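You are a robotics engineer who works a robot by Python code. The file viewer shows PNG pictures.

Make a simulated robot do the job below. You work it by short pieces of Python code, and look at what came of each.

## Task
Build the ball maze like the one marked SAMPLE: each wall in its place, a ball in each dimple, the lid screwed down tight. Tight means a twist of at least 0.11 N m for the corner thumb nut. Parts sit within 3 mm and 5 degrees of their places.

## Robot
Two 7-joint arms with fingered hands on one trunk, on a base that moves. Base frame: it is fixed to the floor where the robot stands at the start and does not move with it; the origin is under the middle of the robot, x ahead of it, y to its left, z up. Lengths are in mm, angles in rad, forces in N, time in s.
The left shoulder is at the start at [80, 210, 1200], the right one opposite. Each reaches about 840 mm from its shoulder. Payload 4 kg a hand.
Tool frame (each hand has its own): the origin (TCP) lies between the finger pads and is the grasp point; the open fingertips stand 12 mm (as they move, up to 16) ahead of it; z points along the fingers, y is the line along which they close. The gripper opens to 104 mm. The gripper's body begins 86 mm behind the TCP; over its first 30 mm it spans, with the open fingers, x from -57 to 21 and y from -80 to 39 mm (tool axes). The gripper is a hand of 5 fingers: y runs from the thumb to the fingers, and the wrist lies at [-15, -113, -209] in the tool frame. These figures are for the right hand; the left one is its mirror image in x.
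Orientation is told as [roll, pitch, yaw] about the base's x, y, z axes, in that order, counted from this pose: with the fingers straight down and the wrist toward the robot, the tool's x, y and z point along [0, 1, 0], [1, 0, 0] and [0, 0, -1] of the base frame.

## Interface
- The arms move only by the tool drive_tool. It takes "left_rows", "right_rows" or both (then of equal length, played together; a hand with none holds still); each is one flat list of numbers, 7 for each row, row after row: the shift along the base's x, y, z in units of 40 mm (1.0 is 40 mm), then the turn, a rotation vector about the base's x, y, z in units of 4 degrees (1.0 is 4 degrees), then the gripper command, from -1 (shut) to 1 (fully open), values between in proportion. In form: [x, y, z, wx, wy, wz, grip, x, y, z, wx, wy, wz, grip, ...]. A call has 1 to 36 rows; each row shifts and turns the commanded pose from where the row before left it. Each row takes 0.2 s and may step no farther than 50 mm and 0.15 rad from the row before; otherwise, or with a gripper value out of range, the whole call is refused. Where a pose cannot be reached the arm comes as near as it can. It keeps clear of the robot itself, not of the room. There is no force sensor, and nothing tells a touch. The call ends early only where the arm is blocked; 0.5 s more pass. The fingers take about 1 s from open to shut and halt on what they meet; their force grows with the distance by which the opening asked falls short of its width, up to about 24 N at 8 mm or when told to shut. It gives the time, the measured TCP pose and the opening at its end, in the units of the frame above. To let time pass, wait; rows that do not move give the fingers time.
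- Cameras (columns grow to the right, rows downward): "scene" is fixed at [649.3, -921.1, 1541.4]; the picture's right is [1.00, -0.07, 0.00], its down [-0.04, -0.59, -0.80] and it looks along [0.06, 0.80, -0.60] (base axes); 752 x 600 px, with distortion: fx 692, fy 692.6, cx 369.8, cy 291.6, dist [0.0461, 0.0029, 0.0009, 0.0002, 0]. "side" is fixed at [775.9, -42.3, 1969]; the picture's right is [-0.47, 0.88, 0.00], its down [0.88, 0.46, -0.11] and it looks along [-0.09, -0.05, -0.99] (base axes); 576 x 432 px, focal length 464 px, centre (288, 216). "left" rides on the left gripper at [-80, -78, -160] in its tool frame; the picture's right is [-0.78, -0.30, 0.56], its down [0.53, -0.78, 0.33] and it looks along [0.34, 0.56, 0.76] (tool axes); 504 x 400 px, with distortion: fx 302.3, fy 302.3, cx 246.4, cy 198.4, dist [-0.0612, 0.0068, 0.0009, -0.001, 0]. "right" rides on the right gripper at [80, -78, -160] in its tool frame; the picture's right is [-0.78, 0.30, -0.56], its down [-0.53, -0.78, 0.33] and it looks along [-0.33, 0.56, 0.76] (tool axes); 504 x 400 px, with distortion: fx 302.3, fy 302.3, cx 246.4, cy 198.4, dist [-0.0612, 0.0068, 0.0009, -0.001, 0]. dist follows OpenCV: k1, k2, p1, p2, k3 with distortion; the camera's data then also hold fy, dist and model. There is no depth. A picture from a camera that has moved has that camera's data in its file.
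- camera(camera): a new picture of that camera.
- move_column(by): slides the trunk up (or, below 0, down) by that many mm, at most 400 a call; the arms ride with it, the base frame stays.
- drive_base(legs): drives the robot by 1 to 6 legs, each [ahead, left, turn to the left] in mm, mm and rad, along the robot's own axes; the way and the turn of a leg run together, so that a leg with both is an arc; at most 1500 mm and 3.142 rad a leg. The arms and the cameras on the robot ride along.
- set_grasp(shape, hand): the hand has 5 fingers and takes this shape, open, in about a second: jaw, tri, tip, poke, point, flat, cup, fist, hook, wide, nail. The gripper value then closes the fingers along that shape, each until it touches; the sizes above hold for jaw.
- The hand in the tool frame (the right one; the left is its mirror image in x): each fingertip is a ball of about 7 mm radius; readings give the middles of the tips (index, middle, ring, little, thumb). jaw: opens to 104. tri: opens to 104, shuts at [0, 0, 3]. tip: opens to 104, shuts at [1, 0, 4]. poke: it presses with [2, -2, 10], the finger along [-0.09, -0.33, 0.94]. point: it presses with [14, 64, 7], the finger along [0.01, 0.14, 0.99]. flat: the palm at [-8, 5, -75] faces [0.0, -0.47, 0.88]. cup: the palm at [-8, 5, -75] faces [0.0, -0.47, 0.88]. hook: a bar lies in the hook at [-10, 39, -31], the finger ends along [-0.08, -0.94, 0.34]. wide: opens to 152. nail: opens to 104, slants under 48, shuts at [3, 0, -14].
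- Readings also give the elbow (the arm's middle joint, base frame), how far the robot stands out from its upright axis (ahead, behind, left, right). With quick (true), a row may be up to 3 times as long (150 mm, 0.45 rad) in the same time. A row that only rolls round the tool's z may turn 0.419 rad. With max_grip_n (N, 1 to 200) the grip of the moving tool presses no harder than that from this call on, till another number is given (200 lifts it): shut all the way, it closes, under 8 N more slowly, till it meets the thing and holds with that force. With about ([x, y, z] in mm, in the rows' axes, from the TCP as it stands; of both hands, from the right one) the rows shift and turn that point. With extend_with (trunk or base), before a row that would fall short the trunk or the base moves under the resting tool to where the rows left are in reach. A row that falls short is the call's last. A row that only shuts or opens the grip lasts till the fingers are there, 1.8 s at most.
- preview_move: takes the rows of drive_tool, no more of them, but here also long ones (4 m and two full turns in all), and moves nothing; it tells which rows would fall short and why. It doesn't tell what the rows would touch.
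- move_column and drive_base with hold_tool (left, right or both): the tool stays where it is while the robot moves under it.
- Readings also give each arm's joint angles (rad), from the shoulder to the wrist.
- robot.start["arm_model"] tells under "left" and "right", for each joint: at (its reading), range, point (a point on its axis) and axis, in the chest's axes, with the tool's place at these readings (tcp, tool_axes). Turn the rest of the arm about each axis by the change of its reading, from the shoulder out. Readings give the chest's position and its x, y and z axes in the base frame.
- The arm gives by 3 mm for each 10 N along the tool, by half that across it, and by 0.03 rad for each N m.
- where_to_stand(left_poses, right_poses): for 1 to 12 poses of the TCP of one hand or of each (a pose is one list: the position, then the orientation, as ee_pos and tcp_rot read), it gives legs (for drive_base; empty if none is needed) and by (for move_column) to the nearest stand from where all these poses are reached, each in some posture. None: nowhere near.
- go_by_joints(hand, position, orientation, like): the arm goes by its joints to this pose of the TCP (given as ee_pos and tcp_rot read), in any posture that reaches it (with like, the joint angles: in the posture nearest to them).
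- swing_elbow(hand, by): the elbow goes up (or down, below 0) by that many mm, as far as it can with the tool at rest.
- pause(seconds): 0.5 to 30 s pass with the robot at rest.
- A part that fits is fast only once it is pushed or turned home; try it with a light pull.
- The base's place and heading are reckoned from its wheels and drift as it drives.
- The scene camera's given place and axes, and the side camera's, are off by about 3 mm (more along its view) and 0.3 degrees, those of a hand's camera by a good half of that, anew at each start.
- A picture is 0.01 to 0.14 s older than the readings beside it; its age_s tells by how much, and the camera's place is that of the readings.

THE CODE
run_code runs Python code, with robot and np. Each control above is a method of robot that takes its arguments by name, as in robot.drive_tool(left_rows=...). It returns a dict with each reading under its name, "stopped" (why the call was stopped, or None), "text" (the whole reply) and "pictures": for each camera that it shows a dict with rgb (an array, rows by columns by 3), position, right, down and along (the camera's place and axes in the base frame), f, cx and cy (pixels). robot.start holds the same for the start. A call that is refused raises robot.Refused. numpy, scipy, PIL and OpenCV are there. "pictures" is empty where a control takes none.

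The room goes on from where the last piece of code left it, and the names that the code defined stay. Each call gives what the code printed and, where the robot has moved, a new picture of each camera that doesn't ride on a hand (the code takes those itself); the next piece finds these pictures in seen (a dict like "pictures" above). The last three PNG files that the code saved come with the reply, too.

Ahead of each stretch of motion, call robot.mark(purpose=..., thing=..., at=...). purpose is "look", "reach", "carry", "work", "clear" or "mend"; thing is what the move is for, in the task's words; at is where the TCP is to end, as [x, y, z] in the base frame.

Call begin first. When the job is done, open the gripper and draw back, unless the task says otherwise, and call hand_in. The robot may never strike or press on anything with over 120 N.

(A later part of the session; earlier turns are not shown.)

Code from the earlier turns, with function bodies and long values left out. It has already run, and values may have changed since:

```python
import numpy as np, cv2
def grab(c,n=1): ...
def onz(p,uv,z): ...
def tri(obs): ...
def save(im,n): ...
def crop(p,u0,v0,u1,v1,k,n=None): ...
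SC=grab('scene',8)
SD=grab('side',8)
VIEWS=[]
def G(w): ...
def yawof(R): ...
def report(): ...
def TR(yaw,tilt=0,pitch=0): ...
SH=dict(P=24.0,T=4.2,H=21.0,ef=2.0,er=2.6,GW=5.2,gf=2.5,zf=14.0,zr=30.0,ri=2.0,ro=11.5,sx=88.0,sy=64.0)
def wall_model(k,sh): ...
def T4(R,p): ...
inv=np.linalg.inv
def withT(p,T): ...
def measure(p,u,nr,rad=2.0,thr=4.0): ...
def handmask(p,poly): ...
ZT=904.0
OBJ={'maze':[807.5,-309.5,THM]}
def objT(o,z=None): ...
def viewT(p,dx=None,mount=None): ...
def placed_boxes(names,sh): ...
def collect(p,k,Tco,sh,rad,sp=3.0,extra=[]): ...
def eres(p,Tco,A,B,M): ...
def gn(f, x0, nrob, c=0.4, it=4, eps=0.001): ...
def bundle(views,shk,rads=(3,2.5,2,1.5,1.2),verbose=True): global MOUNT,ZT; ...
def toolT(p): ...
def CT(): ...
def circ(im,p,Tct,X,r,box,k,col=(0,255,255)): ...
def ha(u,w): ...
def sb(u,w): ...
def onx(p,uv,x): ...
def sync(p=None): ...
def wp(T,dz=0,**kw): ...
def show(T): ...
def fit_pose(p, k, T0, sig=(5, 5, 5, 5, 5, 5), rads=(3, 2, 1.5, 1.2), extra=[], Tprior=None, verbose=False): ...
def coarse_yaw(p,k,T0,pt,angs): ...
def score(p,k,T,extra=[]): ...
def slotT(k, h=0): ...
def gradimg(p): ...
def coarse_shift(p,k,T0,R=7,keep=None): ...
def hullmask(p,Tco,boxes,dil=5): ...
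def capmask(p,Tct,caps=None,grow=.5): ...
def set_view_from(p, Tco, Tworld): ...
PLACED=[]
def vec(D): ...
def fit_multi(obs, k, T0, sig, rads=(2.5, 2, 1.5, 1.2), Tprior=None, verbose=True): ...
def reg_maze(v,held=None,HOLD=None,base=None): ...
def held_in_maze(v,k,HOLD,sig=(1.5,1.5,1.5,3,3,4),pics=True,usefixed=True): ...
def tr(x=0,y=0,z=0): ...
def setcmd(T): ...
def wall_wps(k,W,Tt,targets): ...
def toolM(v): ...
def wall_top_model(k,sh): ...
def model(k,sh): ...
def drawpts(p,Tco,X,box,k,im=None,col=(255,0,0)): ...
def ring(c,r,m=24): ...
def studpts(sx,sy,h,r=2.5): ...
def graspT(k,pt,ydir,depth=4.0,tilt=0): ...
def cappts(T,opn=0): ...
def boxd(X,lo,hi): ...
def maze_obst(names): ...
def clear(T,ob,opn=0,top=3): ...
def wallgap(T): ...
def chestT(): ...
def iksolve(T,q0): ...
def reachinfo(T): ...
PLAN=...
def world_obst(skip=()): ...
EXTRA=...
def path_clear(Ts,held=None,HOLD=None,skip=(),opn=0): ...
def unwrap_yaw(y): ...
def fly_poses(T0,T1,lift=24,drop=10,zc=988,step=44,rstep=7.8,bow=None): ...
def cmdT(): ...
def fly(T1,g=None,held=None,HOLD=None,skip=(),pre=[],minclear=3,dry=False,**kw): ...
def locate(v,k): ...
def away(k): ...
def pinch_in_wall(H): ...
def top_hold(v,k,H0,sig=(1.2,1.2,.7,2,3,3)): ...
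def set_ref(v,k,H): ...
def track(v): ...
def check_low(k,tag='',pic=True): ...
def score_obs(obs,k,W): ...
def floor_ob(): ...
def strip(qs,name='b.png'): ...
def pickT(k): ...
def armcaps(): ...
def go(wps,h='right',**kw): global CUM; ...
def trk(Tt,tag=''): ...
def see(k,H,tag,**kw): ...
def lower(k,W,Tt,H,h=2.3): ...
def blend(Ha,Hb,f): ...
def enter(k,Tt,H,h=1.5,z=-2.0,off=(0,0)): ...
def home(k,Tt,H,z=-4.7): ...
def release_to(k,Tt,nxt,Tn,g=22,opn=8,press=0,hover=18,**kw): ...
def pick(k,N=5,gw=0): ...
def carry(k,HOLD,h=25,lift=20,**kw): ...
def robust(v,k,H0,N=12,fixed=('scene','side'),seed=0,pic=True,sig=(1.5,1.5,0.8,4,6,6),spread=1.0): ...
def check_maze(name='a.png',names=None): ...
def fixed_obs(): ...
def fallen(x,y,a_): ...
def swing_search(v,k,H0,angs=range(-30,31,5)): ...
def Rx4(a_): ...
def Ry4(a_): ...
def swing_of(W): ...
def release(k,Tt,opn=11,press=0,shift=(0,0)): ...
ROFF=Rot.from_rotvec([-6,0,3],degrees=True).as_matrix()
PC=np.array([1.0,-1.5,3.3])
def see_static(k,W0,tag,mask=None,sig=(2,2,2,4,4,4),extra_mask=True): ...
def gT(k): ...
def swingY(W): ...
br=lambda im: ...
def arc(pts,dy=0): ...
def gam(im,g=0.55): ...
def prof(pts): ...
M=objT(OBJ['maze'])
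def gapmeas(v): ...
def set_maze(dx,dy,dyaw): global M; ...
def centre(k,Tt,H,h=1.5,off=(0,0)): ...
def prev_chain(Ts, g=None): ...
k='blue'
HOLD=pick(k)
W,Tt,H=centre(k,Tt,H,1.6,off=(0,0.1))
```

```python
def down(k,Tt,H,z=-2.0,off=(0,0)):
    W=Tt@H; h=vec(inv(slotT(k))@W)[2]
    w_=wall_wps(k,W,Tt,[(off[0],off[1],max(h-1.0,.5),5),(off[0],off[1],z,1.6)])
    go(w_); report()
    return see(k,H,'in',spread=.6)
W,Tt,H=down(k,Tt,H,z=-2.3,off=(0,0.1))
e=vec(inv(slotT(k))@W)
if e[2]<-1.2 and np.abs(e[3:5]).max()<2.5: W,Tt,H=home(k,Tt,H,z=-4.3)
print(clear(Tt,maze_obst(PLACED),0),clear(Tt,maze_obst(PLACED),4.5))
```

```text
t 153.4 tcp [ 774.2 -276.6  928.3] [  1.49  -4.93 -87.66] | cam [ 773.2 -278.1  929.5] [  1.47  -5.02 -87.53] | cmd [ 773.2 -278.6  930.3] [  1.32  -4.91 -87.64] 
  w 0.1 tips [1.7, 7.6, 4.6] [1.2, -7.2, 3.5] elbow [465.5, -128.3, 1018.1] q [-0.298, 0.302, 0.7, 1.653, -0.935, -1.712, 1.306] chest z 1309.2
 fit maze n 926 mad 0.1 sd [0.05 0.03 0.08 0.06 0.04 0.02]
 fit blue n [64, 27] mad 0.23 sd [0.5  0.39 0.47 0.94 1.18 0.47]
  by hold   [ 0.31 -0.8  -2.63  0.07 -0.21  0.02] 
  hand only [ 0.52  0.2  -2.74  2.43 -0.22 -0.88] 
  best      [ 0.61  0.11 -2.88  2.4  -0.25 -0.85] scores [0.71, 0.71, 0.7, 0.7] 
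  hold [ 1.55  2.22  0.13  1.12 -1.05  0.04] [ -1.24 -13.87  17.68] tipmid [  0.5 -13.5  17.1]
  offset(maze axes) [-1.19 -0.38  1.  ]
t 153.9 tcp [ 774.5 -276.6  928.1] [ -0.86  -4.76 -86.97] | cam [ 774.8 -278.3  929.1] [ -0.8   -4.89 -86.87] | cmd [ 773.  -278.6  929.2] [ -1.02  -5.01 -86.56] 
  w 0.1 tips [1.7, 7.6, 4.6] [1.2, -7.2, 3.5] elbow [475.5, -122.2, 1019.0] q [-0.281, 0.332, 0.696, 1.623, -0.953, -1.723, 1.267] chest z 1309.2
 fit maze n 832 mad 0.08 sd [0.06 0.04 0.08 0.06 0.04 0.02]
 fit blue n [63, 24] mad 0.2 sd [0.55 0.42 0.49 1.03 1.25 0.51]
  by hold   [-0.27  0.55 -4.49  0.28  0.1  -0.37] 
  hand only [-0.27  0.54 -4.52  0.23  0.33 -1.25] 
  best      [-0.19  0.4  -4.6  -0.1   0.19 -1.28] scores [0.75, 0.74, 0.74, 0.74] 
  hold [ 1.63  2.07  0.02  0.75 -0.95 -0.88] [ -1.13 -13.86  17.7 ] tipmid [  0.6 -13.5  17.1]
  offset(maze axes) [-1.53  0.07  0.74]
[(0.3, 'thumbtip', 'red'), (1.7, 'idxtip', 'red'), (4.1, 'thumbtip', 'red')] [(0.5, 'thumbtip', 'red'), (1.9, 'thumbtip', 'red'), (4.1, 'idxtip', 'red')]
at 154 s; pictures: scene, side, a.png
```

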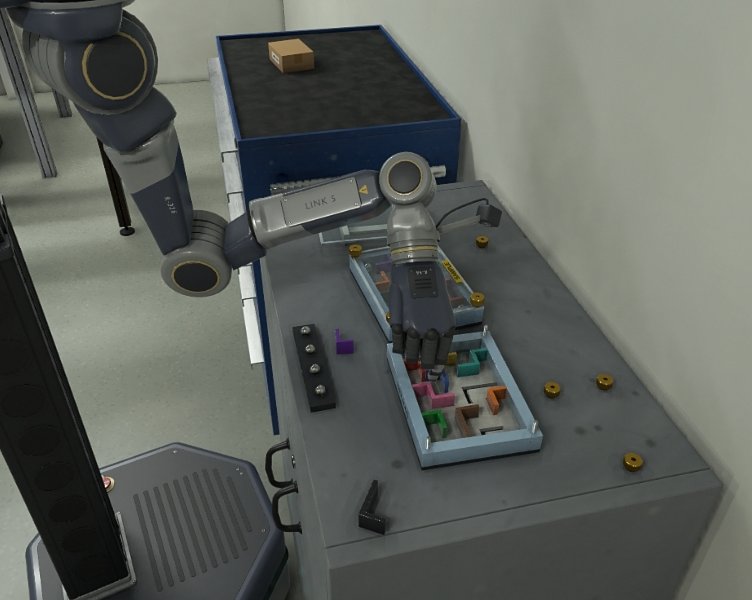

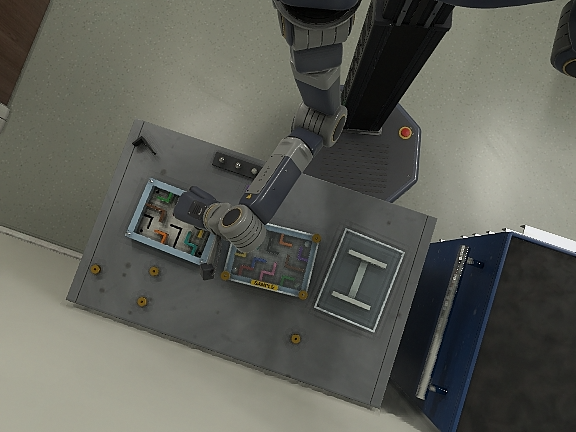

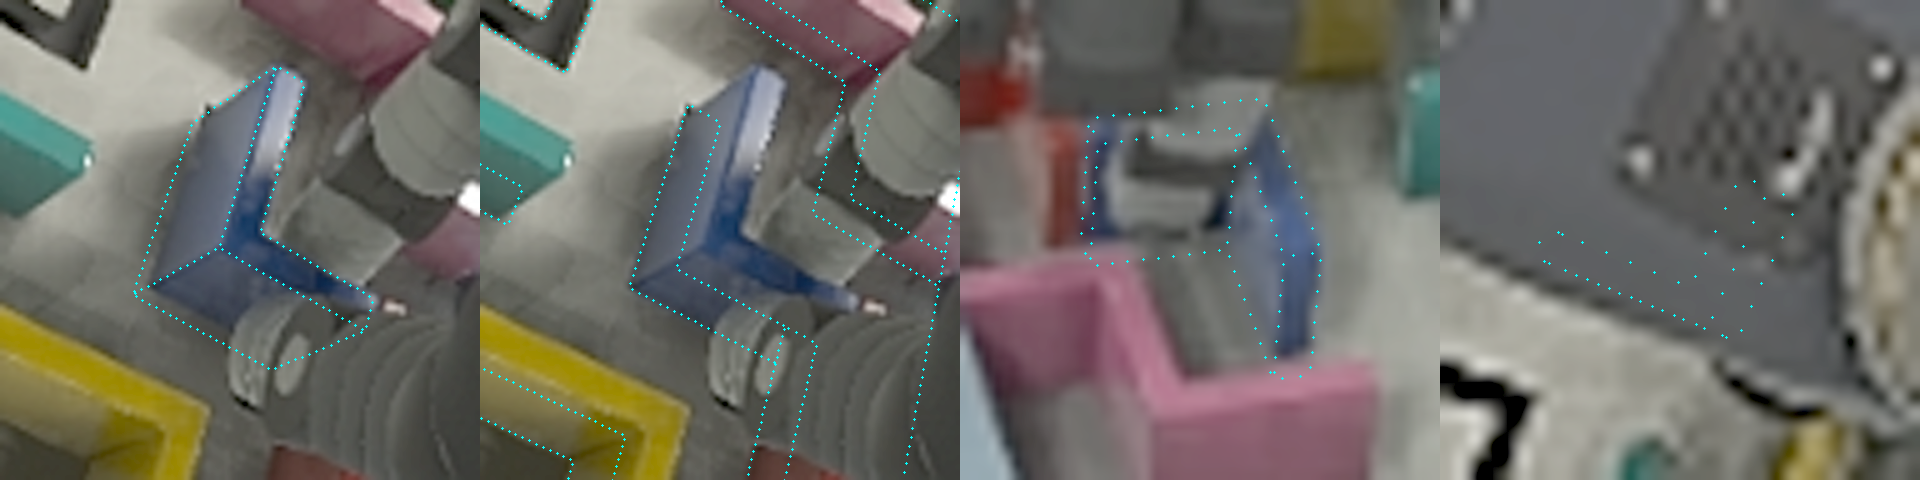

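```python
release(k,Tt,opn=11)
ob=maze_obst(PLACED)
import itertools
res=[]
for pt,yd in [((x,0),90) for x in (10.5,11.5,12.5)]+[((x,0),-90) for x in (11.5,12.5)]+[((0,y),d) for y in (11.5,13,16,20,22) for d in (0,180)]:
    for ti in (-20,-10,0,10,20):
        for pi_ in (0,10,20):
            R=TR(yd,ti,pi_)@ROFF; g=T4(R,np.r_[pt,SH['H']-4.0]-R@PC); T=slotT('purple',-4.2)@g
            own=[('own',lo,hi) for lo,hi in wall_model('purple',SH)[2]]; oth=own[1:] if pt[1]==0 else own[:1]
            c0=min(clear(T,ob,0,1)[0],clear(T,ob,4.5,1)[0]); c1=min(clear(g,oth,0,1)[0],clear(g,oth,9,1)[0])
            res.append((min(c0[0],c1[0]),pt,yd,ti,pi_,c0,c1,round(yawof(objT(OBJ['purple'])@g)),round(yawof(M@T))))
res.sort(key=lambda z:-z[0])
for r_ in res[:14]: print(r_)
print([r_ for r_ in res if r_[2]==90][:6])
print(wall_model('purple',SH)[2])
```

```text
released: w 8.7 tip gap 12.8 [[0.7, 12.4, 5.6], [0.1, -14.7, 3.9]]
(2.1, (0, 13), 180, 0, 20, (2.1, 'thumbtip', 'rim'), (3.3, 'thumbtip', 'own'), 176, 93)
(1.8, (0, 11.5), 180, 0, 20, (1.9, 'idxtip', 'brown'), (1.8, 'thumbtip', 'own'), 176, 93)
(1.6, (0, 11.5), 180, 10, 20, (1.7, 'idxtip', 'orange'), (1.6, 'thumbtip', 'own'), 175, 92)
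(1.4, (0, 16), 180, -10, 20, (1.4, 'idxtip', 'orange'), (6.4, 'thumbtip', 'own'), 177, 94)
(0.9, (0, 13), 180, -10, 20, (0.9, 'idx2', 'brown'), (3.4, 'thumbtip', 'own'), 177, 94)
(0.5, (11.5, 0), 90, 10, 20, (0.5, 'm1', 'stud'), (1.6, 'idxtip', 'own'), 85, 2)
(0.5, (11.5, 0), -90, -10, 0, (0.5, 'idxtip', 'brown'), (1.0, 'thumbtip', 'own'), -93, -176)
(0.5, (11.5, 0), -90, 0, 0, (0.5, 'idxtip', 'brown'), (1.1, 'thumbtip', 'own'), -94, -177)
(0.5, (11.5, 0), -90, 10, 0, (0.5, 'idxtip', 'brown'), (0.5, 'thumbtip', 'own'), -95, -178)
(0.5, (12.5, 0), -90, 0, 0, (0.5, 'idxtip', 'brown'), (2.1, 'thumbtip', 'own'), -94, -177)
(0.5, (12.5, 0), -90, 10, 0, (0.5, 'idxtip', 'brown'), (1.5, 'thumbtip', 'own'), -95, -178)
(0.4, (10.5, 0), 90, 10, 20, (0.4, 'm1', 'stud'), (0.6, 'idxtip', 'own'), 85, 2)
(0.4, (11.5, 0), 90, 0, 10, (0.4, 'thumbtip', 'brown'), (1.2, 'idxtip', 'own'), 86, 3)
(0.4, (12.5, 0), 90, -10, 10, (0.4, 'thumbtip', 'brown'), (0.9, 'idxtip', 'own'), 87, 4)
[(0.5, (11.5, 0), 90, 10, 20, (0.5, 'm1', 'stud'), (1.6, 'idxtip', 'own'), 85, 2), (0.4, (10.5, 0), 90, 10, 20, (0.4, 'm1', 'stud'), (0.6, 'idxtip', 'own'), 85, 2), (0.4, (11.5, 0), 90, 0, 10, (0.4, 'thumbtip', 'brown'), (1.2, 'idxtip', 'own'), 86, 3), (0.4, (12.5, 0), 90, -10, 10, (0.4, 'thumbtip', 'brown'), (0.9, 'idxtip', 'own'), 87, 4), (0.4, (12.5, 0), 90, 0, 10, (0.4, 'thumbtip', 'brown'), (2.2, 'idxtip', 'own'), 86, 3), (0.3, (10.5, 0), 90, 10, 10, (0.3, 'thumbtip', 'brown'), (0.6, 'idxtip', 'own'), 85, 2)]
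[(array([-2.39150479, -2.39150479,  0.        ]), array([20.77023839,  2.39150479, 21.7137168 ])), (array([-2.39150479, -2.39150479,  0.        ]), array([ 2.39150479, 26.17063377, 21.7137168 ]))]
at 155 s; pictures: scene, side, b.png
```

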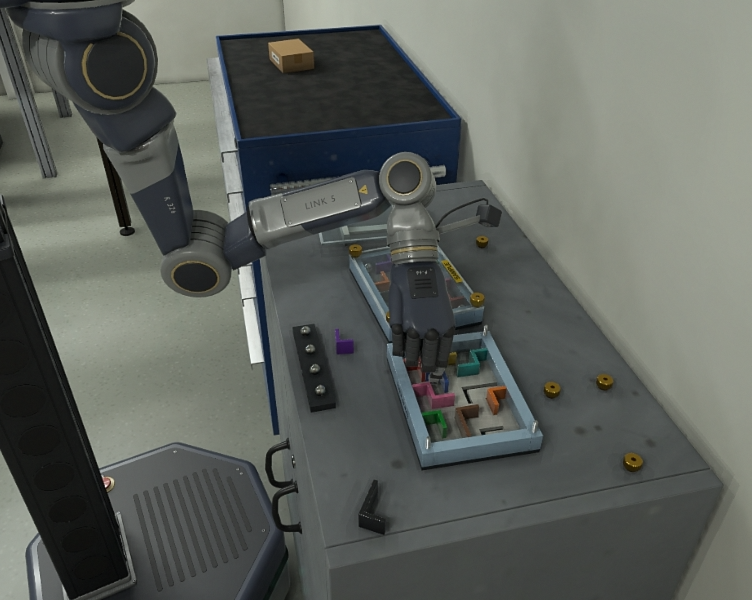

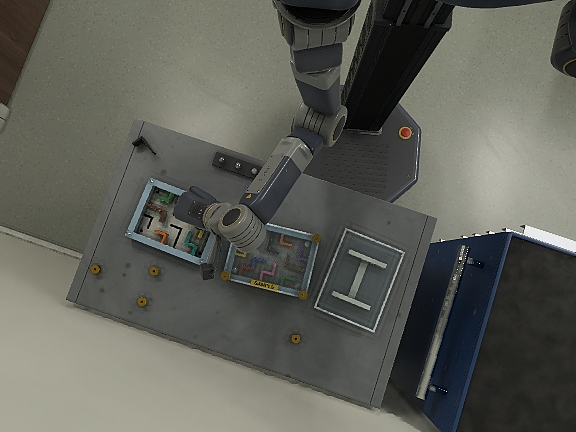

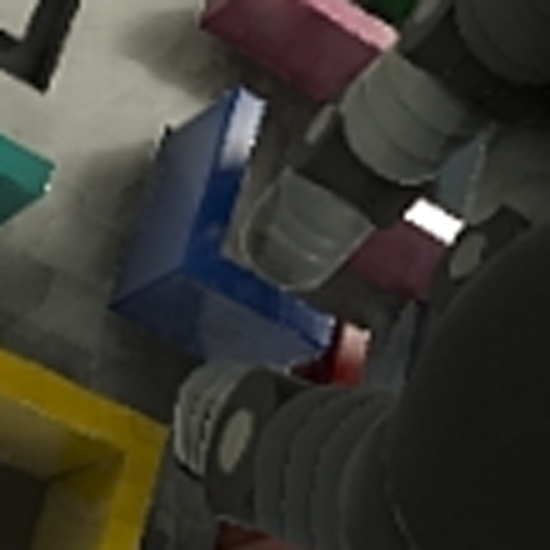

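```python
for r_ in [r_ for r_ in res if r_[4]==0 and r_[2] in (0,90)][:14]: print(r_)
for pt,yd,ti in [((0,13),0,0),((0,16),0,0),((0,20),0,0),((12,0),90,0),((12,0),90,10)]:
    g=graspT('purple',pt,yd,4.0,ti); T=slotT('purple',-4.2)@g
    print(pt,yd,ti,clear(T,ob,0),clear(T,ob,4.5),reachinfo(M@T),path_clear([objT(OBJ['purple'])@g],skip=('purple','table'),opn=9)[:2])
```

```text
(0.4, (0, 11.5), 0, -10, 0, (0.4, 'idxtip', 'rim'), (1.5, 'idxtip', 'own'), -3, -86)
(0.4, (0, 11.5), 0, 0, 0, (0.4, 'idxtip', 'rim'), (1.3, 'idxtip', 'own'), -4, -87)
(0.4, (0, 11.5), 0, 10, 0, (0.4, 'idxtip', 'rim'), (0.8, 'idxtip', 'own'), -5, -88)
(0.4, (0, 13), 0, -10, 0, (0.4, 'idxtip', 'rim'), (3.0, 'idxtip', 'own'), -3, -86)
(0.4, (0, 13), 0, 0, 0, (0.4, 'idxtip', 'rim'), (2.8, 'idxtip', 'own'), -4, -87)
(0.4, (0, 13), 0, 10, 0, (0.4, 'idxtip', 'rim'), (2.3, 'idxtip', 'own'), -5, -88)
(0.4, (0, 16), 0, 0, 0, (0.4, 'idxtip', 'rim'), (5.8, 'idxtip', 'own'), -4, -87)
(0.4, (0, 16), 0, 10, 0, (0.4, 'idxtip', 'rim'), (5.3, 'idxtip', 'own'), -5, -88)
(0.3, (0, 11.5), 0, -20, 0, (0.3, 'idxtip', 'rim'), (1.7, 'idxtip', 'own'), -1, -84)
(0.3, (0, 13), 0, -20, 0, (0.3, 'idxtip', 'rim'), (3.2, 'idxtip', 'own'), -1, -84)
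(0.3, (0, 13), 0, 20, 0, (0.3, 'idxtip', 'rim'), (1.2, 'idxtip', 'own'), -6, -89)
(0.3, (0, 16), 0, 20, 0, (0.3, 'idxtip', 'rim'), (4.1, 'idxtip', 'own'), -6, -89)
(-0.2, (0, 11.5), 0, 20, 0, (0.3, 'idxtip', 'rim'), (-0.2, 'idxtip', 'own'), -6, -89)
(-0.3, (0, 16), 0, -10, 0, (-0.3, 'thumbtip', 'orange'), (6.0, 'idxtip', 'own'), -3, -86)
(0, 13) 0 0 [(4.5, 'idxtip', 'rim'), (5.6, 'thumbtip', 'orange'), (6.2, 'idx2', 'rim')] [(0.4, 'idxtip', 'rim'), (2.9, 'thumbtip', 'orange'), (4.6, 'thumbtip', 'brown')] 441 [(-7.4, 0, 'thumbtip', 'rack'), (31.6, 0, 'm1', 'snut')]
(0, 16) 0 0 [(3.8, 'thumbtip', 'orange'), (4.5, 'idxtip', 'rim'), (6.2, 'idx2', 'rim')] [(0.4, 'idxtip', 'rim'), (0.6, 'thumbtip', 'orange'), (6.2, 'idx2', 'rim')] 443 [(-7.4, 0, 'thumbtip', 'rack'), (30.8, 0, 'm1', 'snut')]
(0, 20) 0 0 [(2.3, 'thumbtip', 'orange'), (4.5, 'idxtip', 'rim'), (6.2, 'idx2', 'rim')] [(-1.6, 'thumbtip', 'orange'), (0.4, 'idxtip', 'rim'), (6.2, 'idx2', 'rim')] 447 [(-7.4, 0, 'thumbtip', 'rack'), (29.8, 0, 'm1', 'snut')]
(12, 0) 90 0 [(1.6, 'thumbtip', 'rim'), (1.9, 'thumbtip', 'brown'), (2.3, 'idxtip', 'rim')] [(-2.1, 'thumbtip', 'brown'), (1.8, 'thumbtip', 'rim'), (2.1, 'idxtip', 'rim')] 400 [(5.9, 0, 'thumbtip', 'rack'), (8.7, 0, 'l1', 'snut')]
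(12, 0) 90 10 [(0.9, 'thumbtip', 'rim'), (1.8, 'idxtip', 'rim'), (1.8, 'thumbtip', 'brown')] [(-2.1, 'thumbtip', 'brown'), (1.2, 'thumbtip', 'rim'), (1.5, 'idxtip', 'rim')] 425 [(-2.5, 0, 'l1', 'snut'), (6.0, 0, 'thumbtip', 'rack')]
at 155 s; pictures: none, as the robot has not moved
```

```python
def fixcam(nm,n_=12):
    F=SC if nm=='scene' else SD
    s=grab(nm,n_); s.update(fixed=True,dx=F['dx']); return withT(s,viewT(s))
try:
    s1=fixcam('scene'); s2=fixcam('side')
    save(np.hstack([gam(crop(s1,280,310,365,420,9)),cv2.copyMakeBorder(gam(crop(s2,205,142,290,205,12)),0,990-756,0,0,0)]),'a.png')
except Exception as ex: print(ex)
```

```text
at 155 s; pictures: a.png
```

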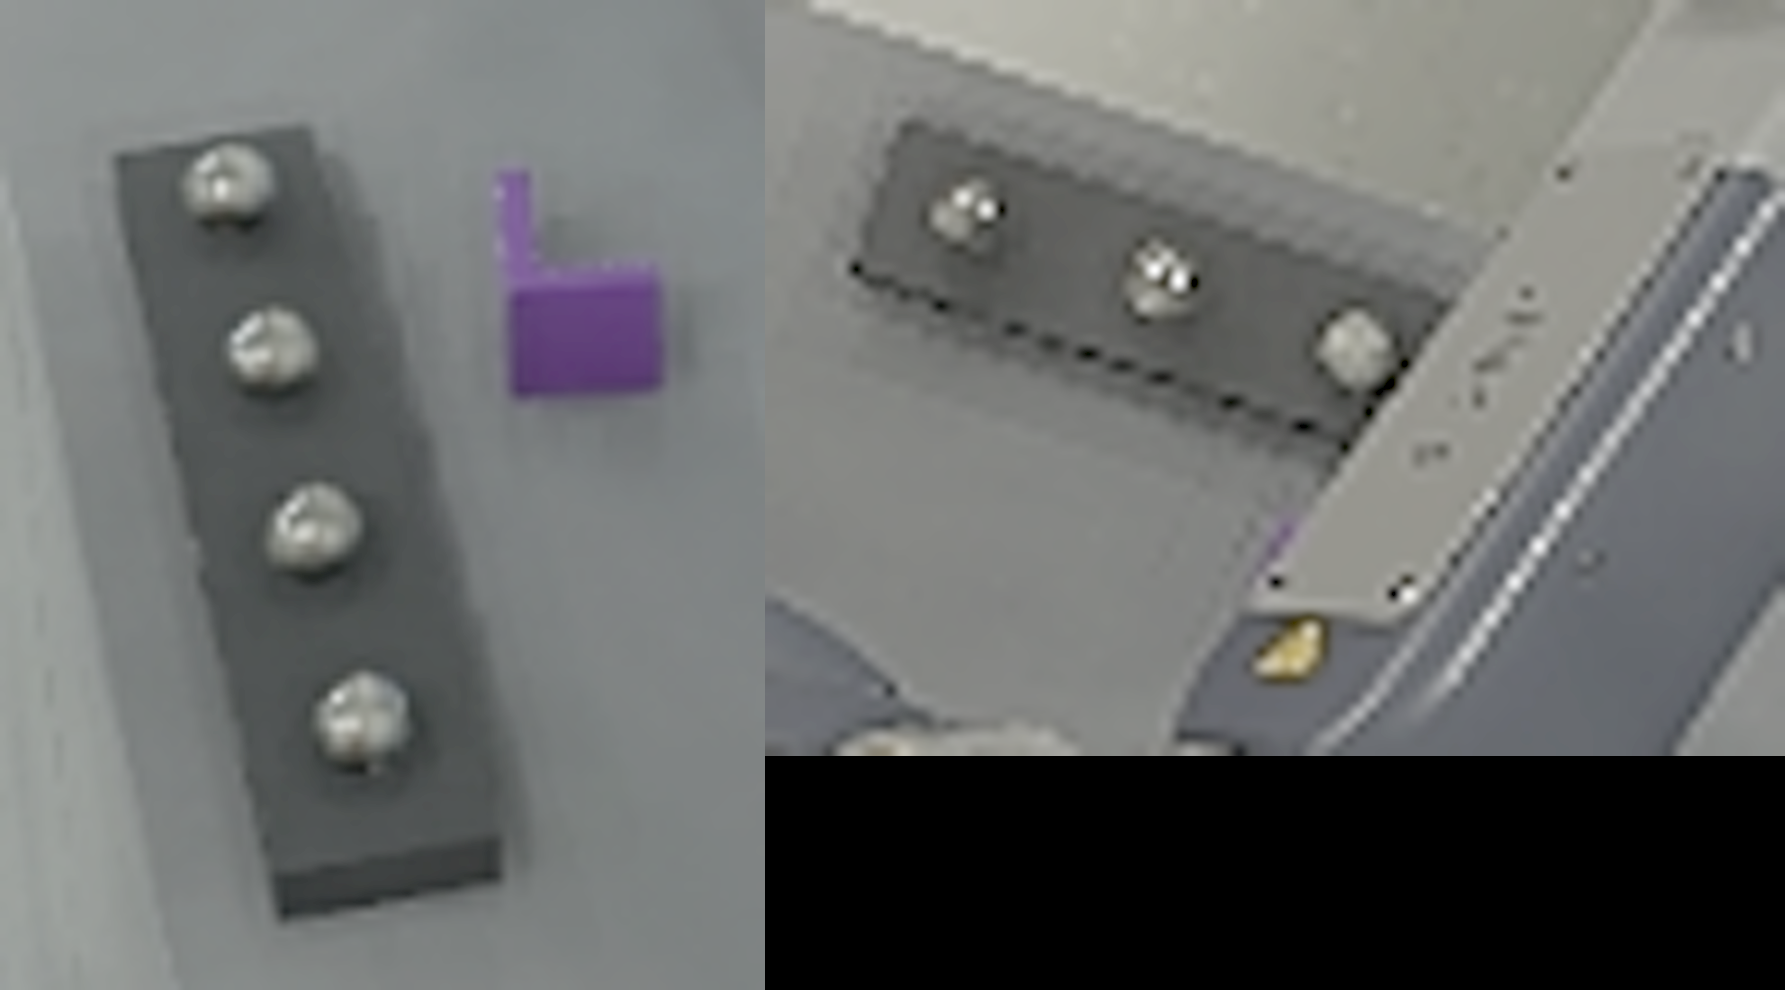

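```python
def px(u0,v0,k_,x,y): return np.array([u0+x/k_-.5,v0+y/k_-.5])
b1=onz(s1,px(280,310,9,278,921),ZT); b2=onz(s1,px(280,310,9,503,878),ZT); print(b1,b2,np.linalg.norm(b1-b2))
for h_ in (8,9,10,11): print(h_,onz(s1,px(280,310,9,273,874),ZT+h_).round(1),onz(s1,px(280,310,9,501,836),ZT+h_).round(1))
print([onz(s1,px(280,310,9,*u),ZT+10).round(1) for u in((114,158),(309,124))])
sb=[(362,717),(315,526),(273,350),(229,184)]; db=[(968-765,213),(1160-765,281),(1356-765,349)]
for a_,b_ in zip(sb,db): print(tri([(s1,px(280,310,9,*a_)),(s2,px(205,142,12,*b_))]))
print([onz(s1,px(280,310,9,*u),ZT+16).round(1) for u in sb])
print('dia',93/9/692*np.linalg.norm(np.array([633,-291,917])-s1['position']))
```

```text
[ 617.72789056 -312.49571113  900.63574451] [ 649.33789165 -306.94824936  900.63574451] 32.09309118034695
8 [ 617.5 -311.2  908.6] [ 649.3 -306.6  908.6]
9 [ 617.5 -312.2  909.6] [ 649.3 -307.6  909.6]
10 [ 617.6 -313.1  910.6] [ 649.3 -308.5  910.6]
11 [ 617.6 -314.1  911.6] [ 649.3 -309.5  911.6]
[array([ 594. , -156.1,  910.6]), array([ 624.9, -150.2,  910.6])]
(array([ 630.38710488, -290.9624866 ,  917.8993847 ]), [array([-0.21, -0.02]), array([-0.06,  0.1 ])])
(array([ 624.75198039, -251.79557502,  918.27185958]), [array([0.07, 0.01]), array([ 0.02, -0.03])])
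(array([ 619.02003235, -212.22898089,  917.86770865]), [array([0.07, 0.01]), array([ 0.02, -0.03])])
[array([ 630.6, -289.7,  916.6]), array([ 624.6, -250. ,  916.6]), array([ 618.9, -210.8,  916.6]), array([ 612.4, -171.2,  916.6])]
dia 13.28942524469913
at 155 s; pictures: none, as the robot has not moved
```

```python
BALLS=[np.array([630.5,-290.3]),np.array([624.6,-250.9]),np.array([618.7,-211.4]),np.array([612.6,-171.9])]
RACK_T=objT([621.5,-231.3,np.degrees(np.arctan2(118.4,-17.9))])
EXTRA=[e_ for e_ in EXTRA if e_[0]!='rack']
BALL_ON=[0,1,2,3]
_world_obst=world_obst
def world_obst(skip=()):
    ob=_world_obst(skip)
    if 'rack' not in skip: ob.append((RACK_T,[('rack',np.array([-80,-16,0]),np.array([80,16,10]))]))
    ob.append((np.eye(4),[('ball%d'%i,np.r_[BALLS[i]-6,ZT+10],np.r_[BALLS[i]+6,ZT+24]) for i in BALL_ON if 'ball%d'%i not in skip]))
    return ob
PLAN['purple']=((0,12.5),0,0); k='purple'
print(path_clear([pickT(k)],skip=('purple','table'),opn=8))
prev_chain([pickT(k),M@slotT(k,-4.2)@gT(k),pickT('black')])
robot.mark(purpose='reach',thing='purple wall',at=[float(x) for x in pickT(k)[:3,3]])
p0=cmdT(); pre=[wp(M@tr(0,0.7,2.5)@inv(M)@p0)]
CMDs=cmdT()
def fly_off(T1,g,shift=(0,0),**kw):
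    # lift-off with a small sideways shift (maze axes) in the first rows
    T0=cmdT(); d=M[:3,:3]@np.r_[shift,0]
    Ts=fly_poses(tr(*d)@T0,T1,**kw); cl=path_clear(Ts[2:],None,None,(),9); print('rows',len(Ts),cl)
    if cl[0][0]<3: raise RuntimeError('path too close')
    wps=[wp(tr(*d)@tr(0,0,3)@T0)]+[wp(T,step=50,rstep=8.55) for T in Ts]
    for w in wps[4:]: w['g']=g
    go(wps); report()
fly_off(tr(0,0,18)@pickT(k),G(18),shift=(0.3,0.8))
check_maze('c.png')
HOLD=pick(k)
```

```text
[(4.0, 0, 'thumbtip', 'rack'), (9.4, 0, 'thumbtip', 'ball2'), (12.6, 0, 'thumbtip', 'ball3'), (31.7, 0, 'm1', 'snut')]
12 every row is in reach
right fingertips at the last pose, as now bent (base frame): [[689.0, -471.0, 918.0], [688.0, -496.0, 970.0], [700.0, -507.0, 977.0], [710.0, -514.0, 983.0], [678.0, -496.0, 917.0]]
rows 15 [(10.3, 12, 'idxtip', 'purple'), (15.6, 12, 'thumbtip', 'ball2'), (18.2, 12, 'thumbtip', 'rack'), (20.2, 12, 'thumbtip', 'ball3')]
t 159.2 tcp [ 658.5 -192.3  938.8] [ 0.17 -5.56 -3.38] | cam [ 659.7 -192.4  939.1] [-0.   -5.82 -3.28] | cmd [ 658.  -193.2  939.6] [ 0.16 -6.   -3.72] 
  w 13.2 tips [0.1, 15.0, 5.6] [0.0, -16.9, 2.6] elbow [256.0, -334.5, 1103.0] q [-0.405, -0.754, 0.483, 2.313, -0.073, -0.972, 0.609] chest z 1309.1
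 fit purple n 65 mad 0.12 sd [0.41 0.42 0.75 0.2  0.18 0.52]
 off from map [ 1.52 -0.27 -0.33 -0.01 -0.01  1.55]
 fit purple n 74 mad 0.15 sd [0.41 0.41 0.69 0.2  0.19 0.52]
 off from map [-1.34  0.93 -0.5  -0.01 -0.06  1.62]
 pinch centre error [ 0.7  -0.75 -0.36]
t 160.8 tcp [ 658.  -192.6  921.7] [ 0.46 -6.13 -2.52] | cam [ 657.3 -193.2  920.8] [ 0.4  -6.15 -2.54] | cmd [ 658.6 -194.   921.2] [ 0.37 -6.04 -4.12] 
  w 0.4 tips [1.0, 7.1, 4.2] [0.3, -8.8, 3.2] elbow [250.1, -331.4, 1109.7] q [-0.389, -0.775, 0.454, 2.258, -0.093, -0.881, 0.625] chest z 1309.1
 hold vs plan [ 0.82  0.05 -0.1   0.42 -0.14  2.82] score 0.77 [-0.16 12.6  17.53]
at 161 s; pictures: scene, side, c.png, b.png
```

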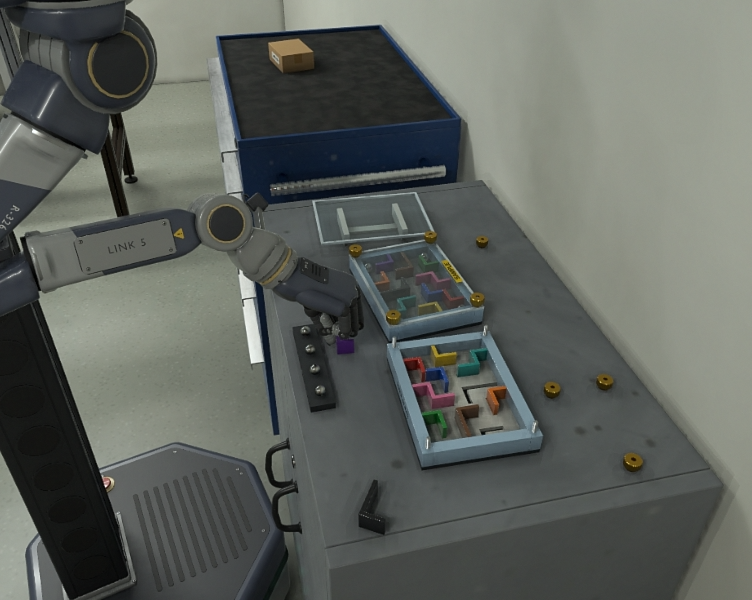

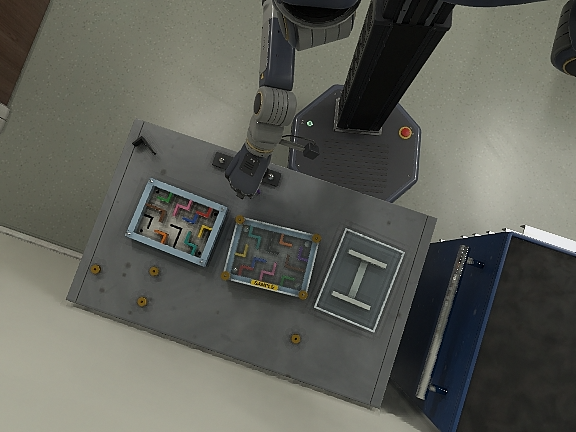

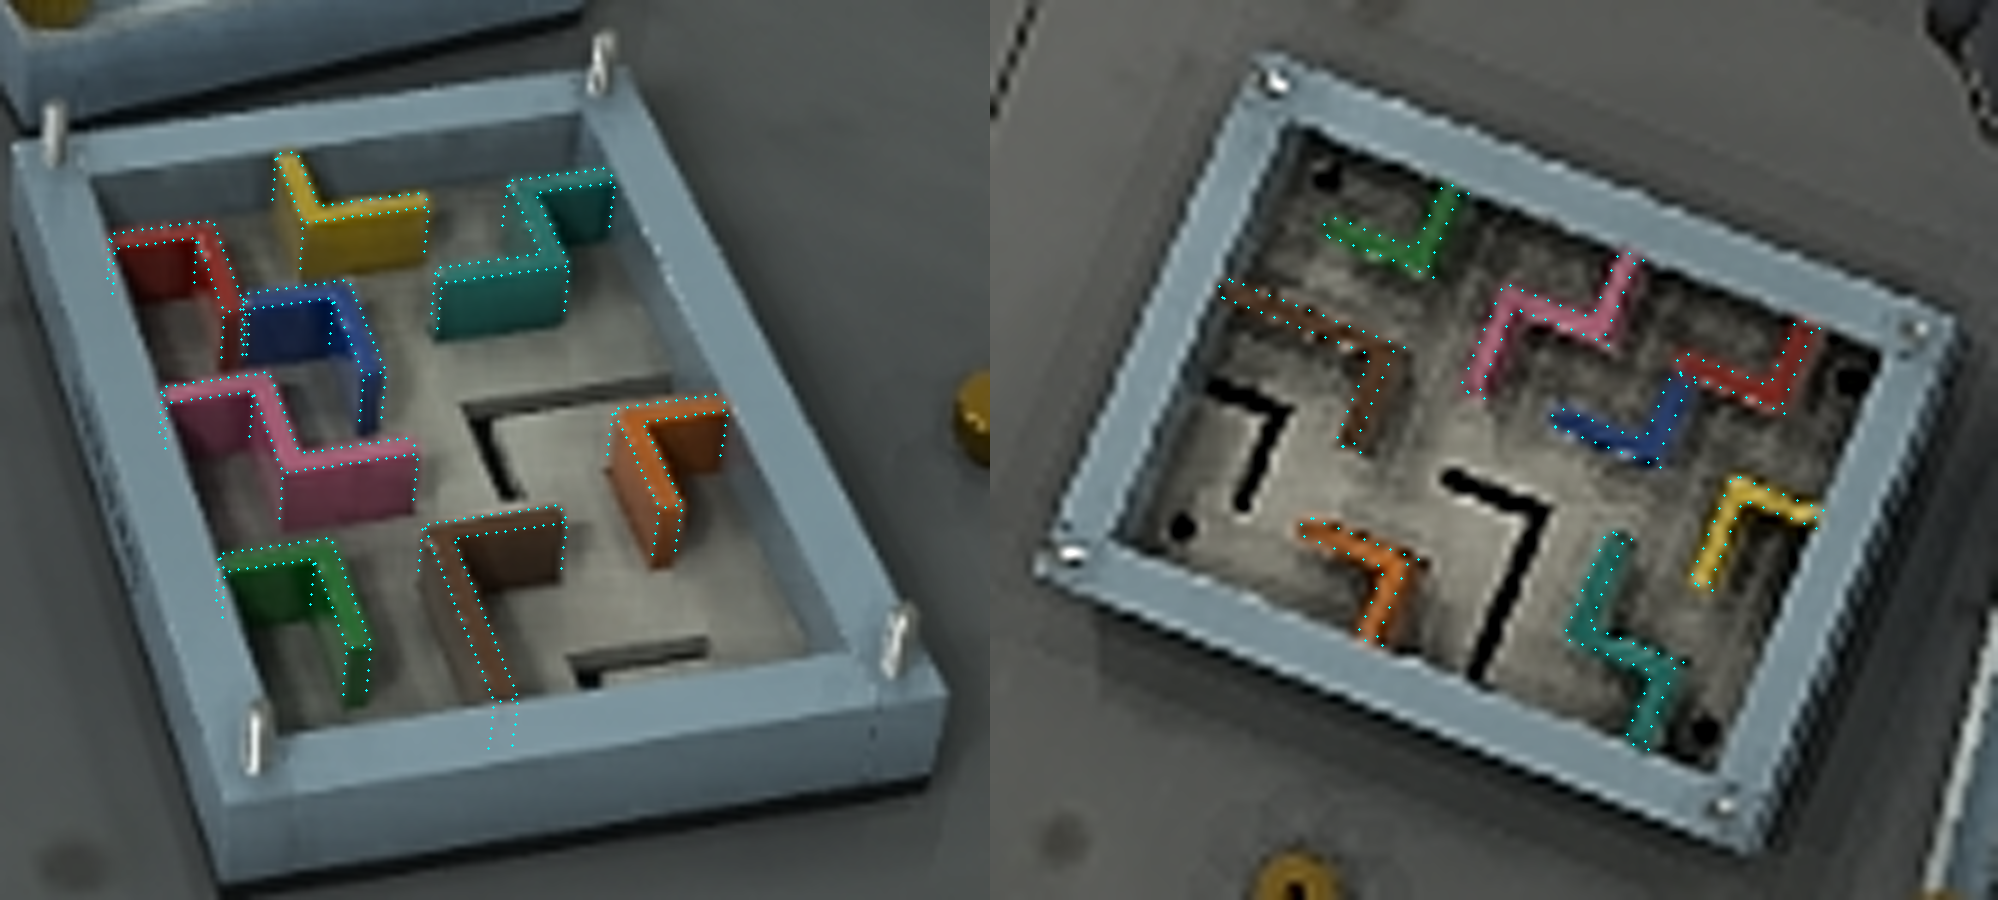

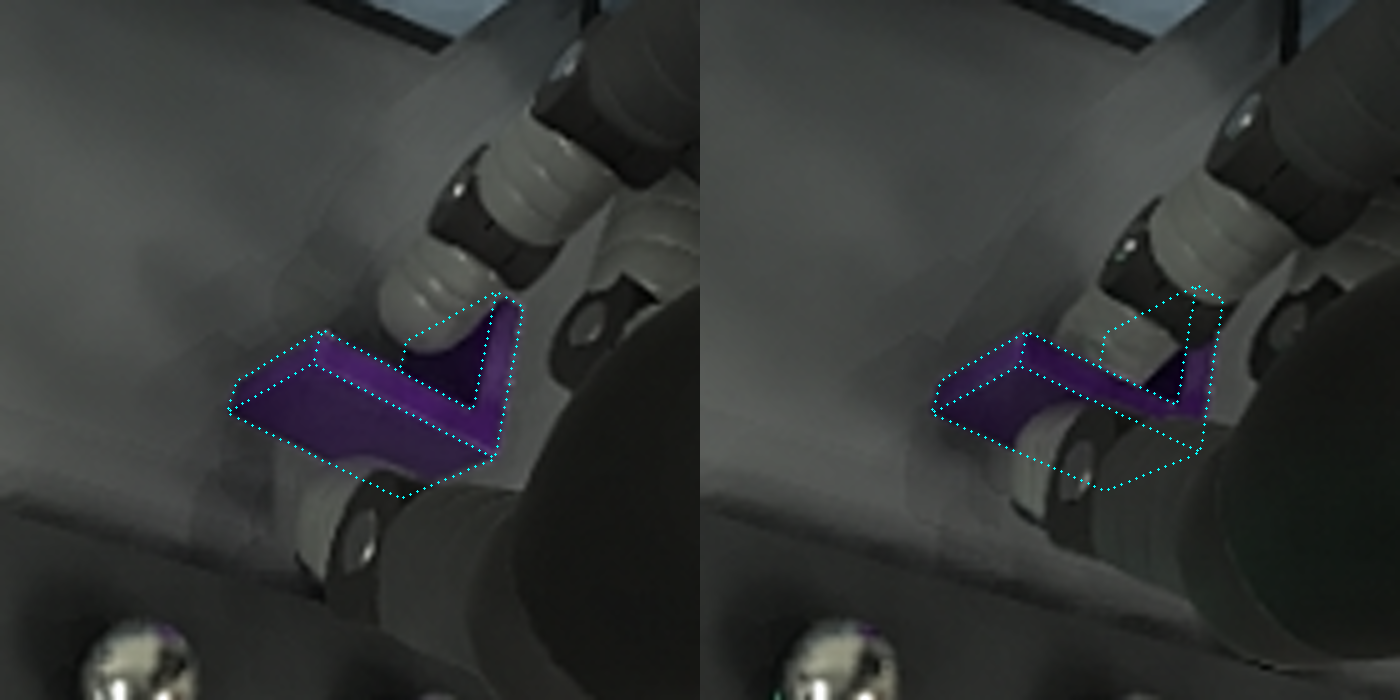

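```python
VBALL=VIEWS[-3:]
W,Tt,H=carry(k,HOLD)
```

```text
rows 15 clear [(7.8, 12, 'held', 'rim'), (18.8, 12, 'held', 'brown'), (19.0, 12, 'held', 'orange'), (22.9, 3, 'held', 'stud')]
t 164.3 tcp [ 831.3 -365.5  960.1] [ -0.46  -5.79 -87.66] | cam [ 832.  -367.5  959.1] [ -0.51  -5.96 -87.61] | cmd [ 833.7 -367.4  958.3] [ -0.28  -5.89 -89.4 ] 
  w 0.0 tips [1.0, 7.1, 4.2] [0.1, -7.2, 2.1] elbow [561.2, -98.6, 1062.7] q [-0.077, 0.641, 0.894, 1.433, -1.147, -1.445, 1.011] chest z 1309.2
 fit maze n 578 mad 0.13 sd [0.09 0.11 0.21 0.08 0.17 0.06]
 fit purple n [51, 27] mad 0.15 sd [0.33 0.28 0.43 0.84 0.6  0.47]
  by hold   [-0.94 -2.65 25.89 -0.13  0.09  1.76] 
  hand only [-1.28 -2.52 25.93 -0.52 -0.22 -0.78] 
  best      [-1.31 -2.19 26.3  -0.24 -0.41 -0.17] scores [0.67, 0.67, 0.67, 0.67] 
  hold [ 0.45  0.5   0.32  0.32 -0.63  0.88] [-0.07 12.1  17.13] tipmid [ 1.3 11.6 17.4]
  offset(maze axes) [0. 0. 0.]
at 164 s; pictures: scene, side, a.png
```

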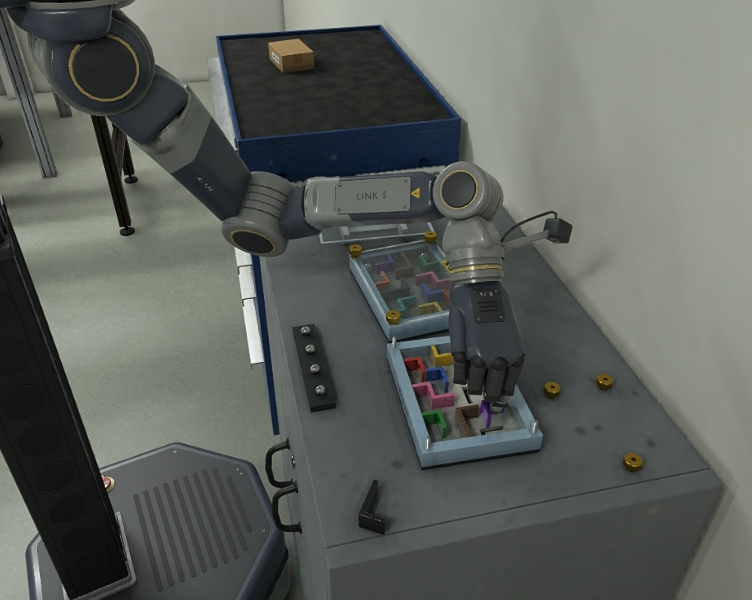

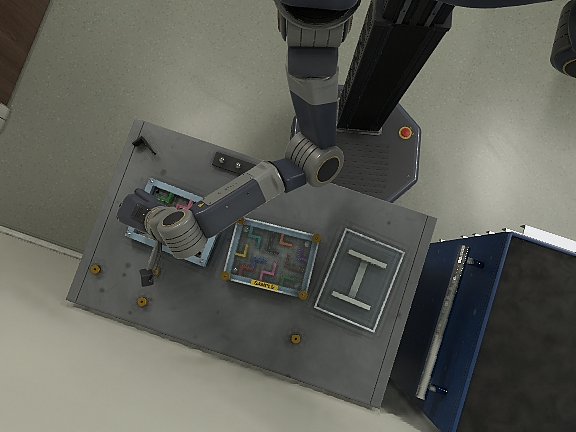

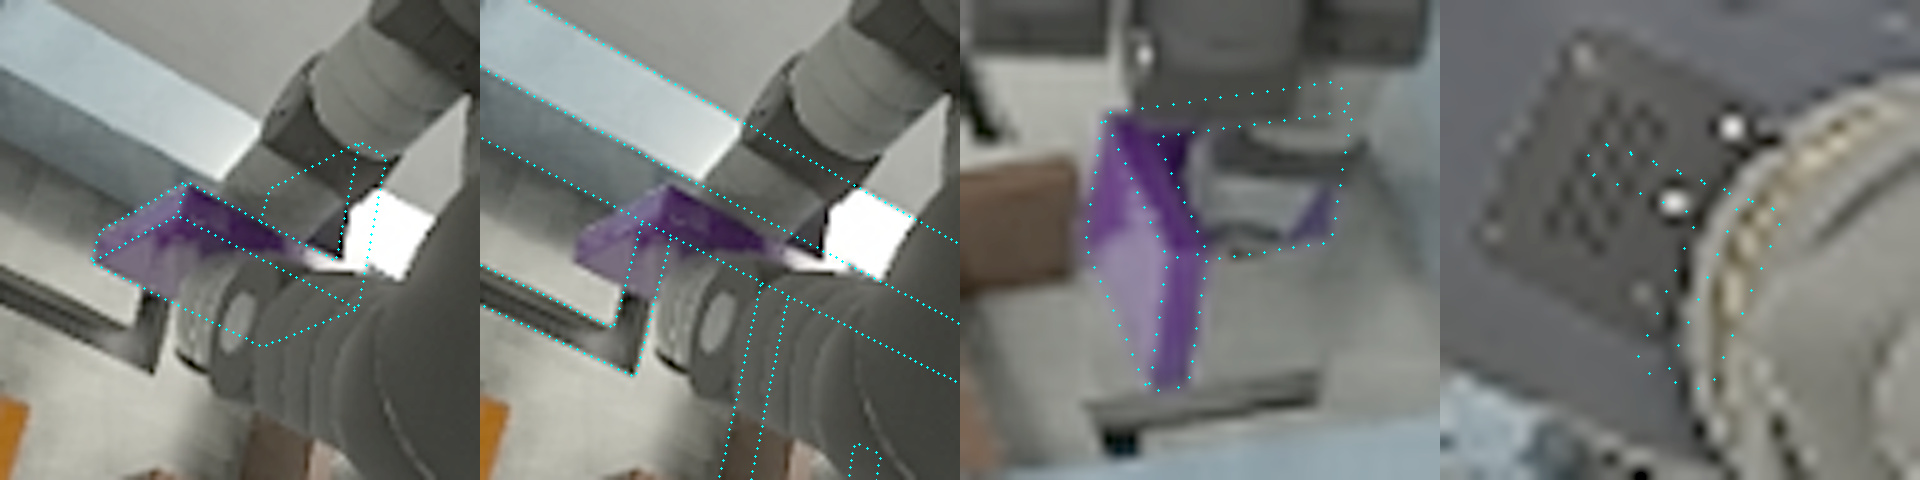

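```python
W,Tt,H=lower(k,W,Tt,H,h=2.5)
```

```text
t 165.5 tcp [ 833.6 -366.5  935.1] [ -0.4   -5.39 -87.66] | cam [ 834.8 -367.9  934.9] [ -0.42  -5.46 -87.61] | cmd [ 833.4 -369.1  935.4] [ -0.2   -5.38 -87.48] 
  w 0.0 tips [1.0, 7.1, 4.2] [0.1, -7.2, 2.1] elbow [556.4, -99.7, 1058.3] q [-0.066, 0.616, 0.902, 1.377, -1.127, -1.401, 1.063] chest z 1309.2
 fit maze n 573 mad 0.13 sd [0.09 0.12 0.19 0.07 0.16 0.06]
 fit purple n [56, 12] mad 0.17 sd [0.38 0.3  0.46 0.8  0.62 0.66]
  by hold   [-0.74  0.27  1.68 -0.25  0.08 -0.27] 
  hand only [-0.51  0.09  1.8  -0.33 -0.83 -0.24] 
  best      [-0.56  0.33  2.06 -0.12 -0.96  0.08] scores [0.69, 0.69, 0.69, 0.69] 
  hold [ 0.63  0.56  0.7   0.46 -1.68  1.23] [ 0.12 12.08 16.72] tipmid [ 1.5 11.5 17. ]
  offset(maze axes) [-0.16  0.36 -0.87]
at 166 s; pictures: scene, side, a.png
```

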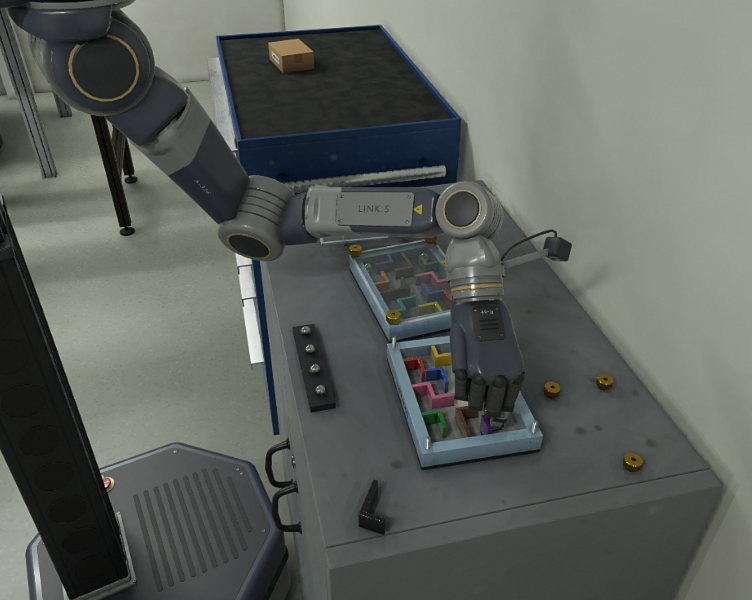

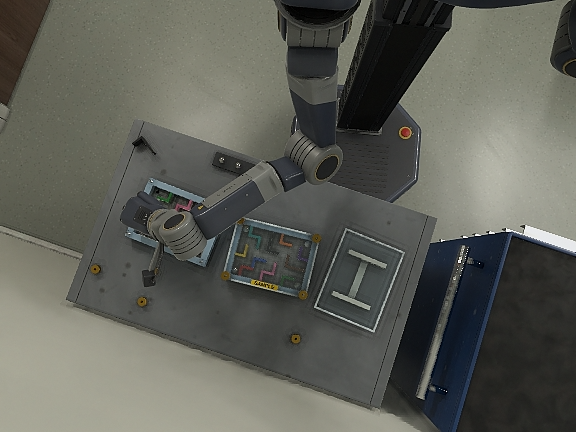

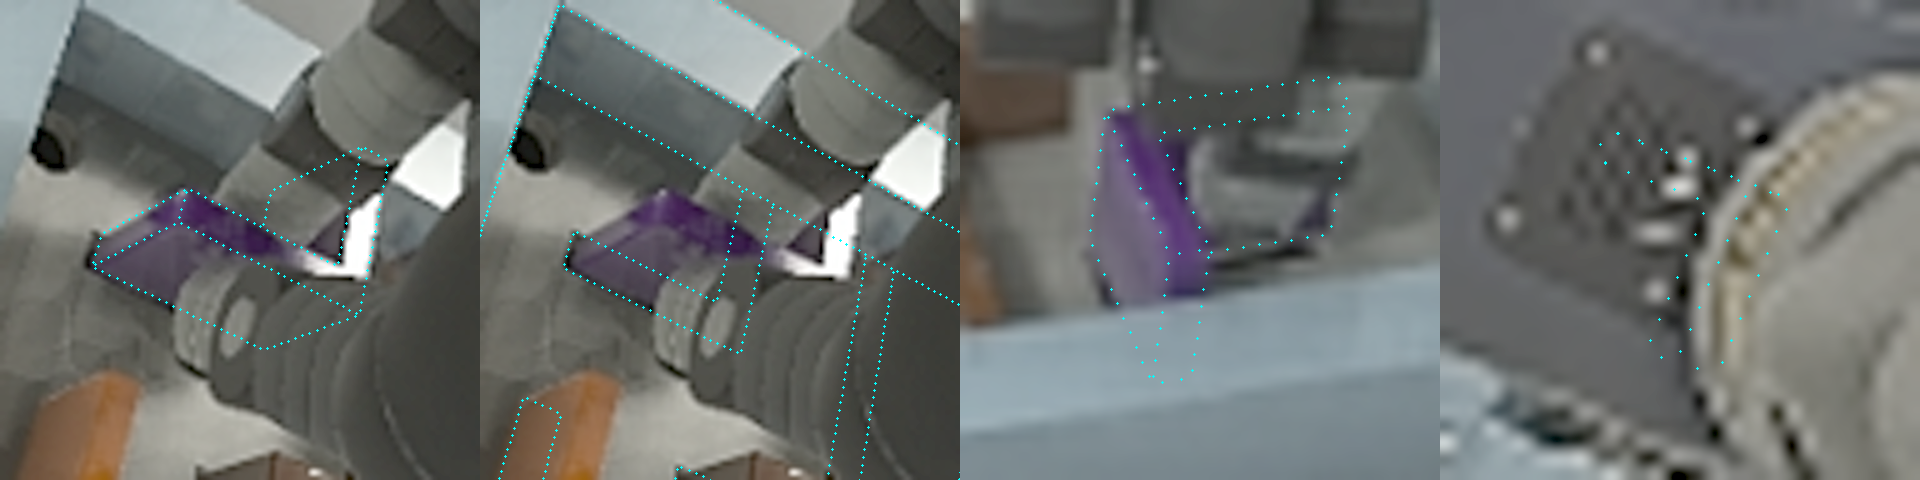

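```python
W,Tt,H=down(k,Tt,H,z=-2.2,off=(0,0.05))
e=vec(inv(slotT(k))@W)
if e[2]<-1.3 and np.abs(e[3:5]).max()<2.5: W,Tt,H=home(k,Tt,H,z=-4.2)
print(clear(Tt,maze_obst(PLACED),0),clear(Tt,maze_obst(PLACED),4.5))
```

```text
t 166.6 tcp [ 834.  -367.8  930.5] [ -0.29  -4.41 -87.66] | cam [ 833.8 -369.1  930.2] [ -0.44  -4.56 -87.67] | cmd [ 833.5 -369.8  930.3] [ -0.41  -4.35 -87.81] 
  w 0.0 tips [1.0, 7.1, 4.2] [0.1, -7.2, 2.1] elbow [556.6, -102.5, 1057.1] q [-0.059, 0.616, 0.909, 1.372, -1.112, -1.398, 1.058] chest z 1309.2
 fit maze n 576 mad 0.13 sd [0.09 0.11 0.18 0.07 0.16 0.06]
 fit purple n [44, 3] mad 0.28 sd [0.77 0.59 0.7  1.34 1.35 0.87]
  by hold   [-0.21  0.05 -2.09 -0.03 -0.11  0.08] 
  hand only [-0.31 -0.47 -2.05 -1.76 -0.14 -1.21] 
  best      [-0.31 -0.47 -2.05 -1.77 -0.13 -1.19] scores [0.67, 0.67, 0.67, 0.66] 
  hold [ 0.54  0.04  0.74 -1.26 -1.71 -0.07] [-0.05 12.09 17.05] tipmid [ 1.4 11.6 17.3]
  offset(maze axes) [-0.42  0.37 -0.77]
t 167.4 tcp [ 834.3 -368.2  929.2] [  1.38  -4.41 -86.69] | cam [ 833.9 -369.9  929.5] [  1.4   -4.54 -86.67] | cmd [ 833.4 -369.7  928.6] [  1.34  -4.23 -86.66] 
  w 0.0 tips [1.0, 7.1, 4.2] [0.1, -7.2, 2.1] elbow [552.5, -103.7, 1053.9] q [-0.077, 0.586, 0.92, 1.407, -1.075, -1.372, 1.054] chest z 1309.2
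 fit maze n 592 mad 0.15 sd [0.08 0.1  0.17 0.07 0.15 0.06]
 fit purple n [41, 2] mad 0.15 sd [0.81 0.58 0.68 1.09 1.53 0.98]
  by hold   [-0.15 -0.33 -4.37  0.   -0.15 -0.16] 
  hand only [-0.04 -0.19 -4.36  1.09  0.09  1.34] 
  best      [-0.05 -0.24 -4.39  1.01  0.17  1.27] scores [0.69, 0.69, 0.66, 0.66] 
  hold [ 0.63  0.13  0.72 -0.27 -1.38  1.36] [ 0.06 12.3  16.86] tipmid [ 1.5 11.7 17.1]
  offset(maze axes) [-0.59  0.04 -0.93]
[(4.1, 'idxtip', 'rim'), (5.0, 'idx2', 'rim'), (5.5, 'thumbtip', 'brown')] [(0.0, 'idxtip', 'rim'), (3.2, 'thumbtip', 'brown'), (4.0, 'thumbtip', 'orange')]
at 167 s; pictures: scene, side, a.png
```

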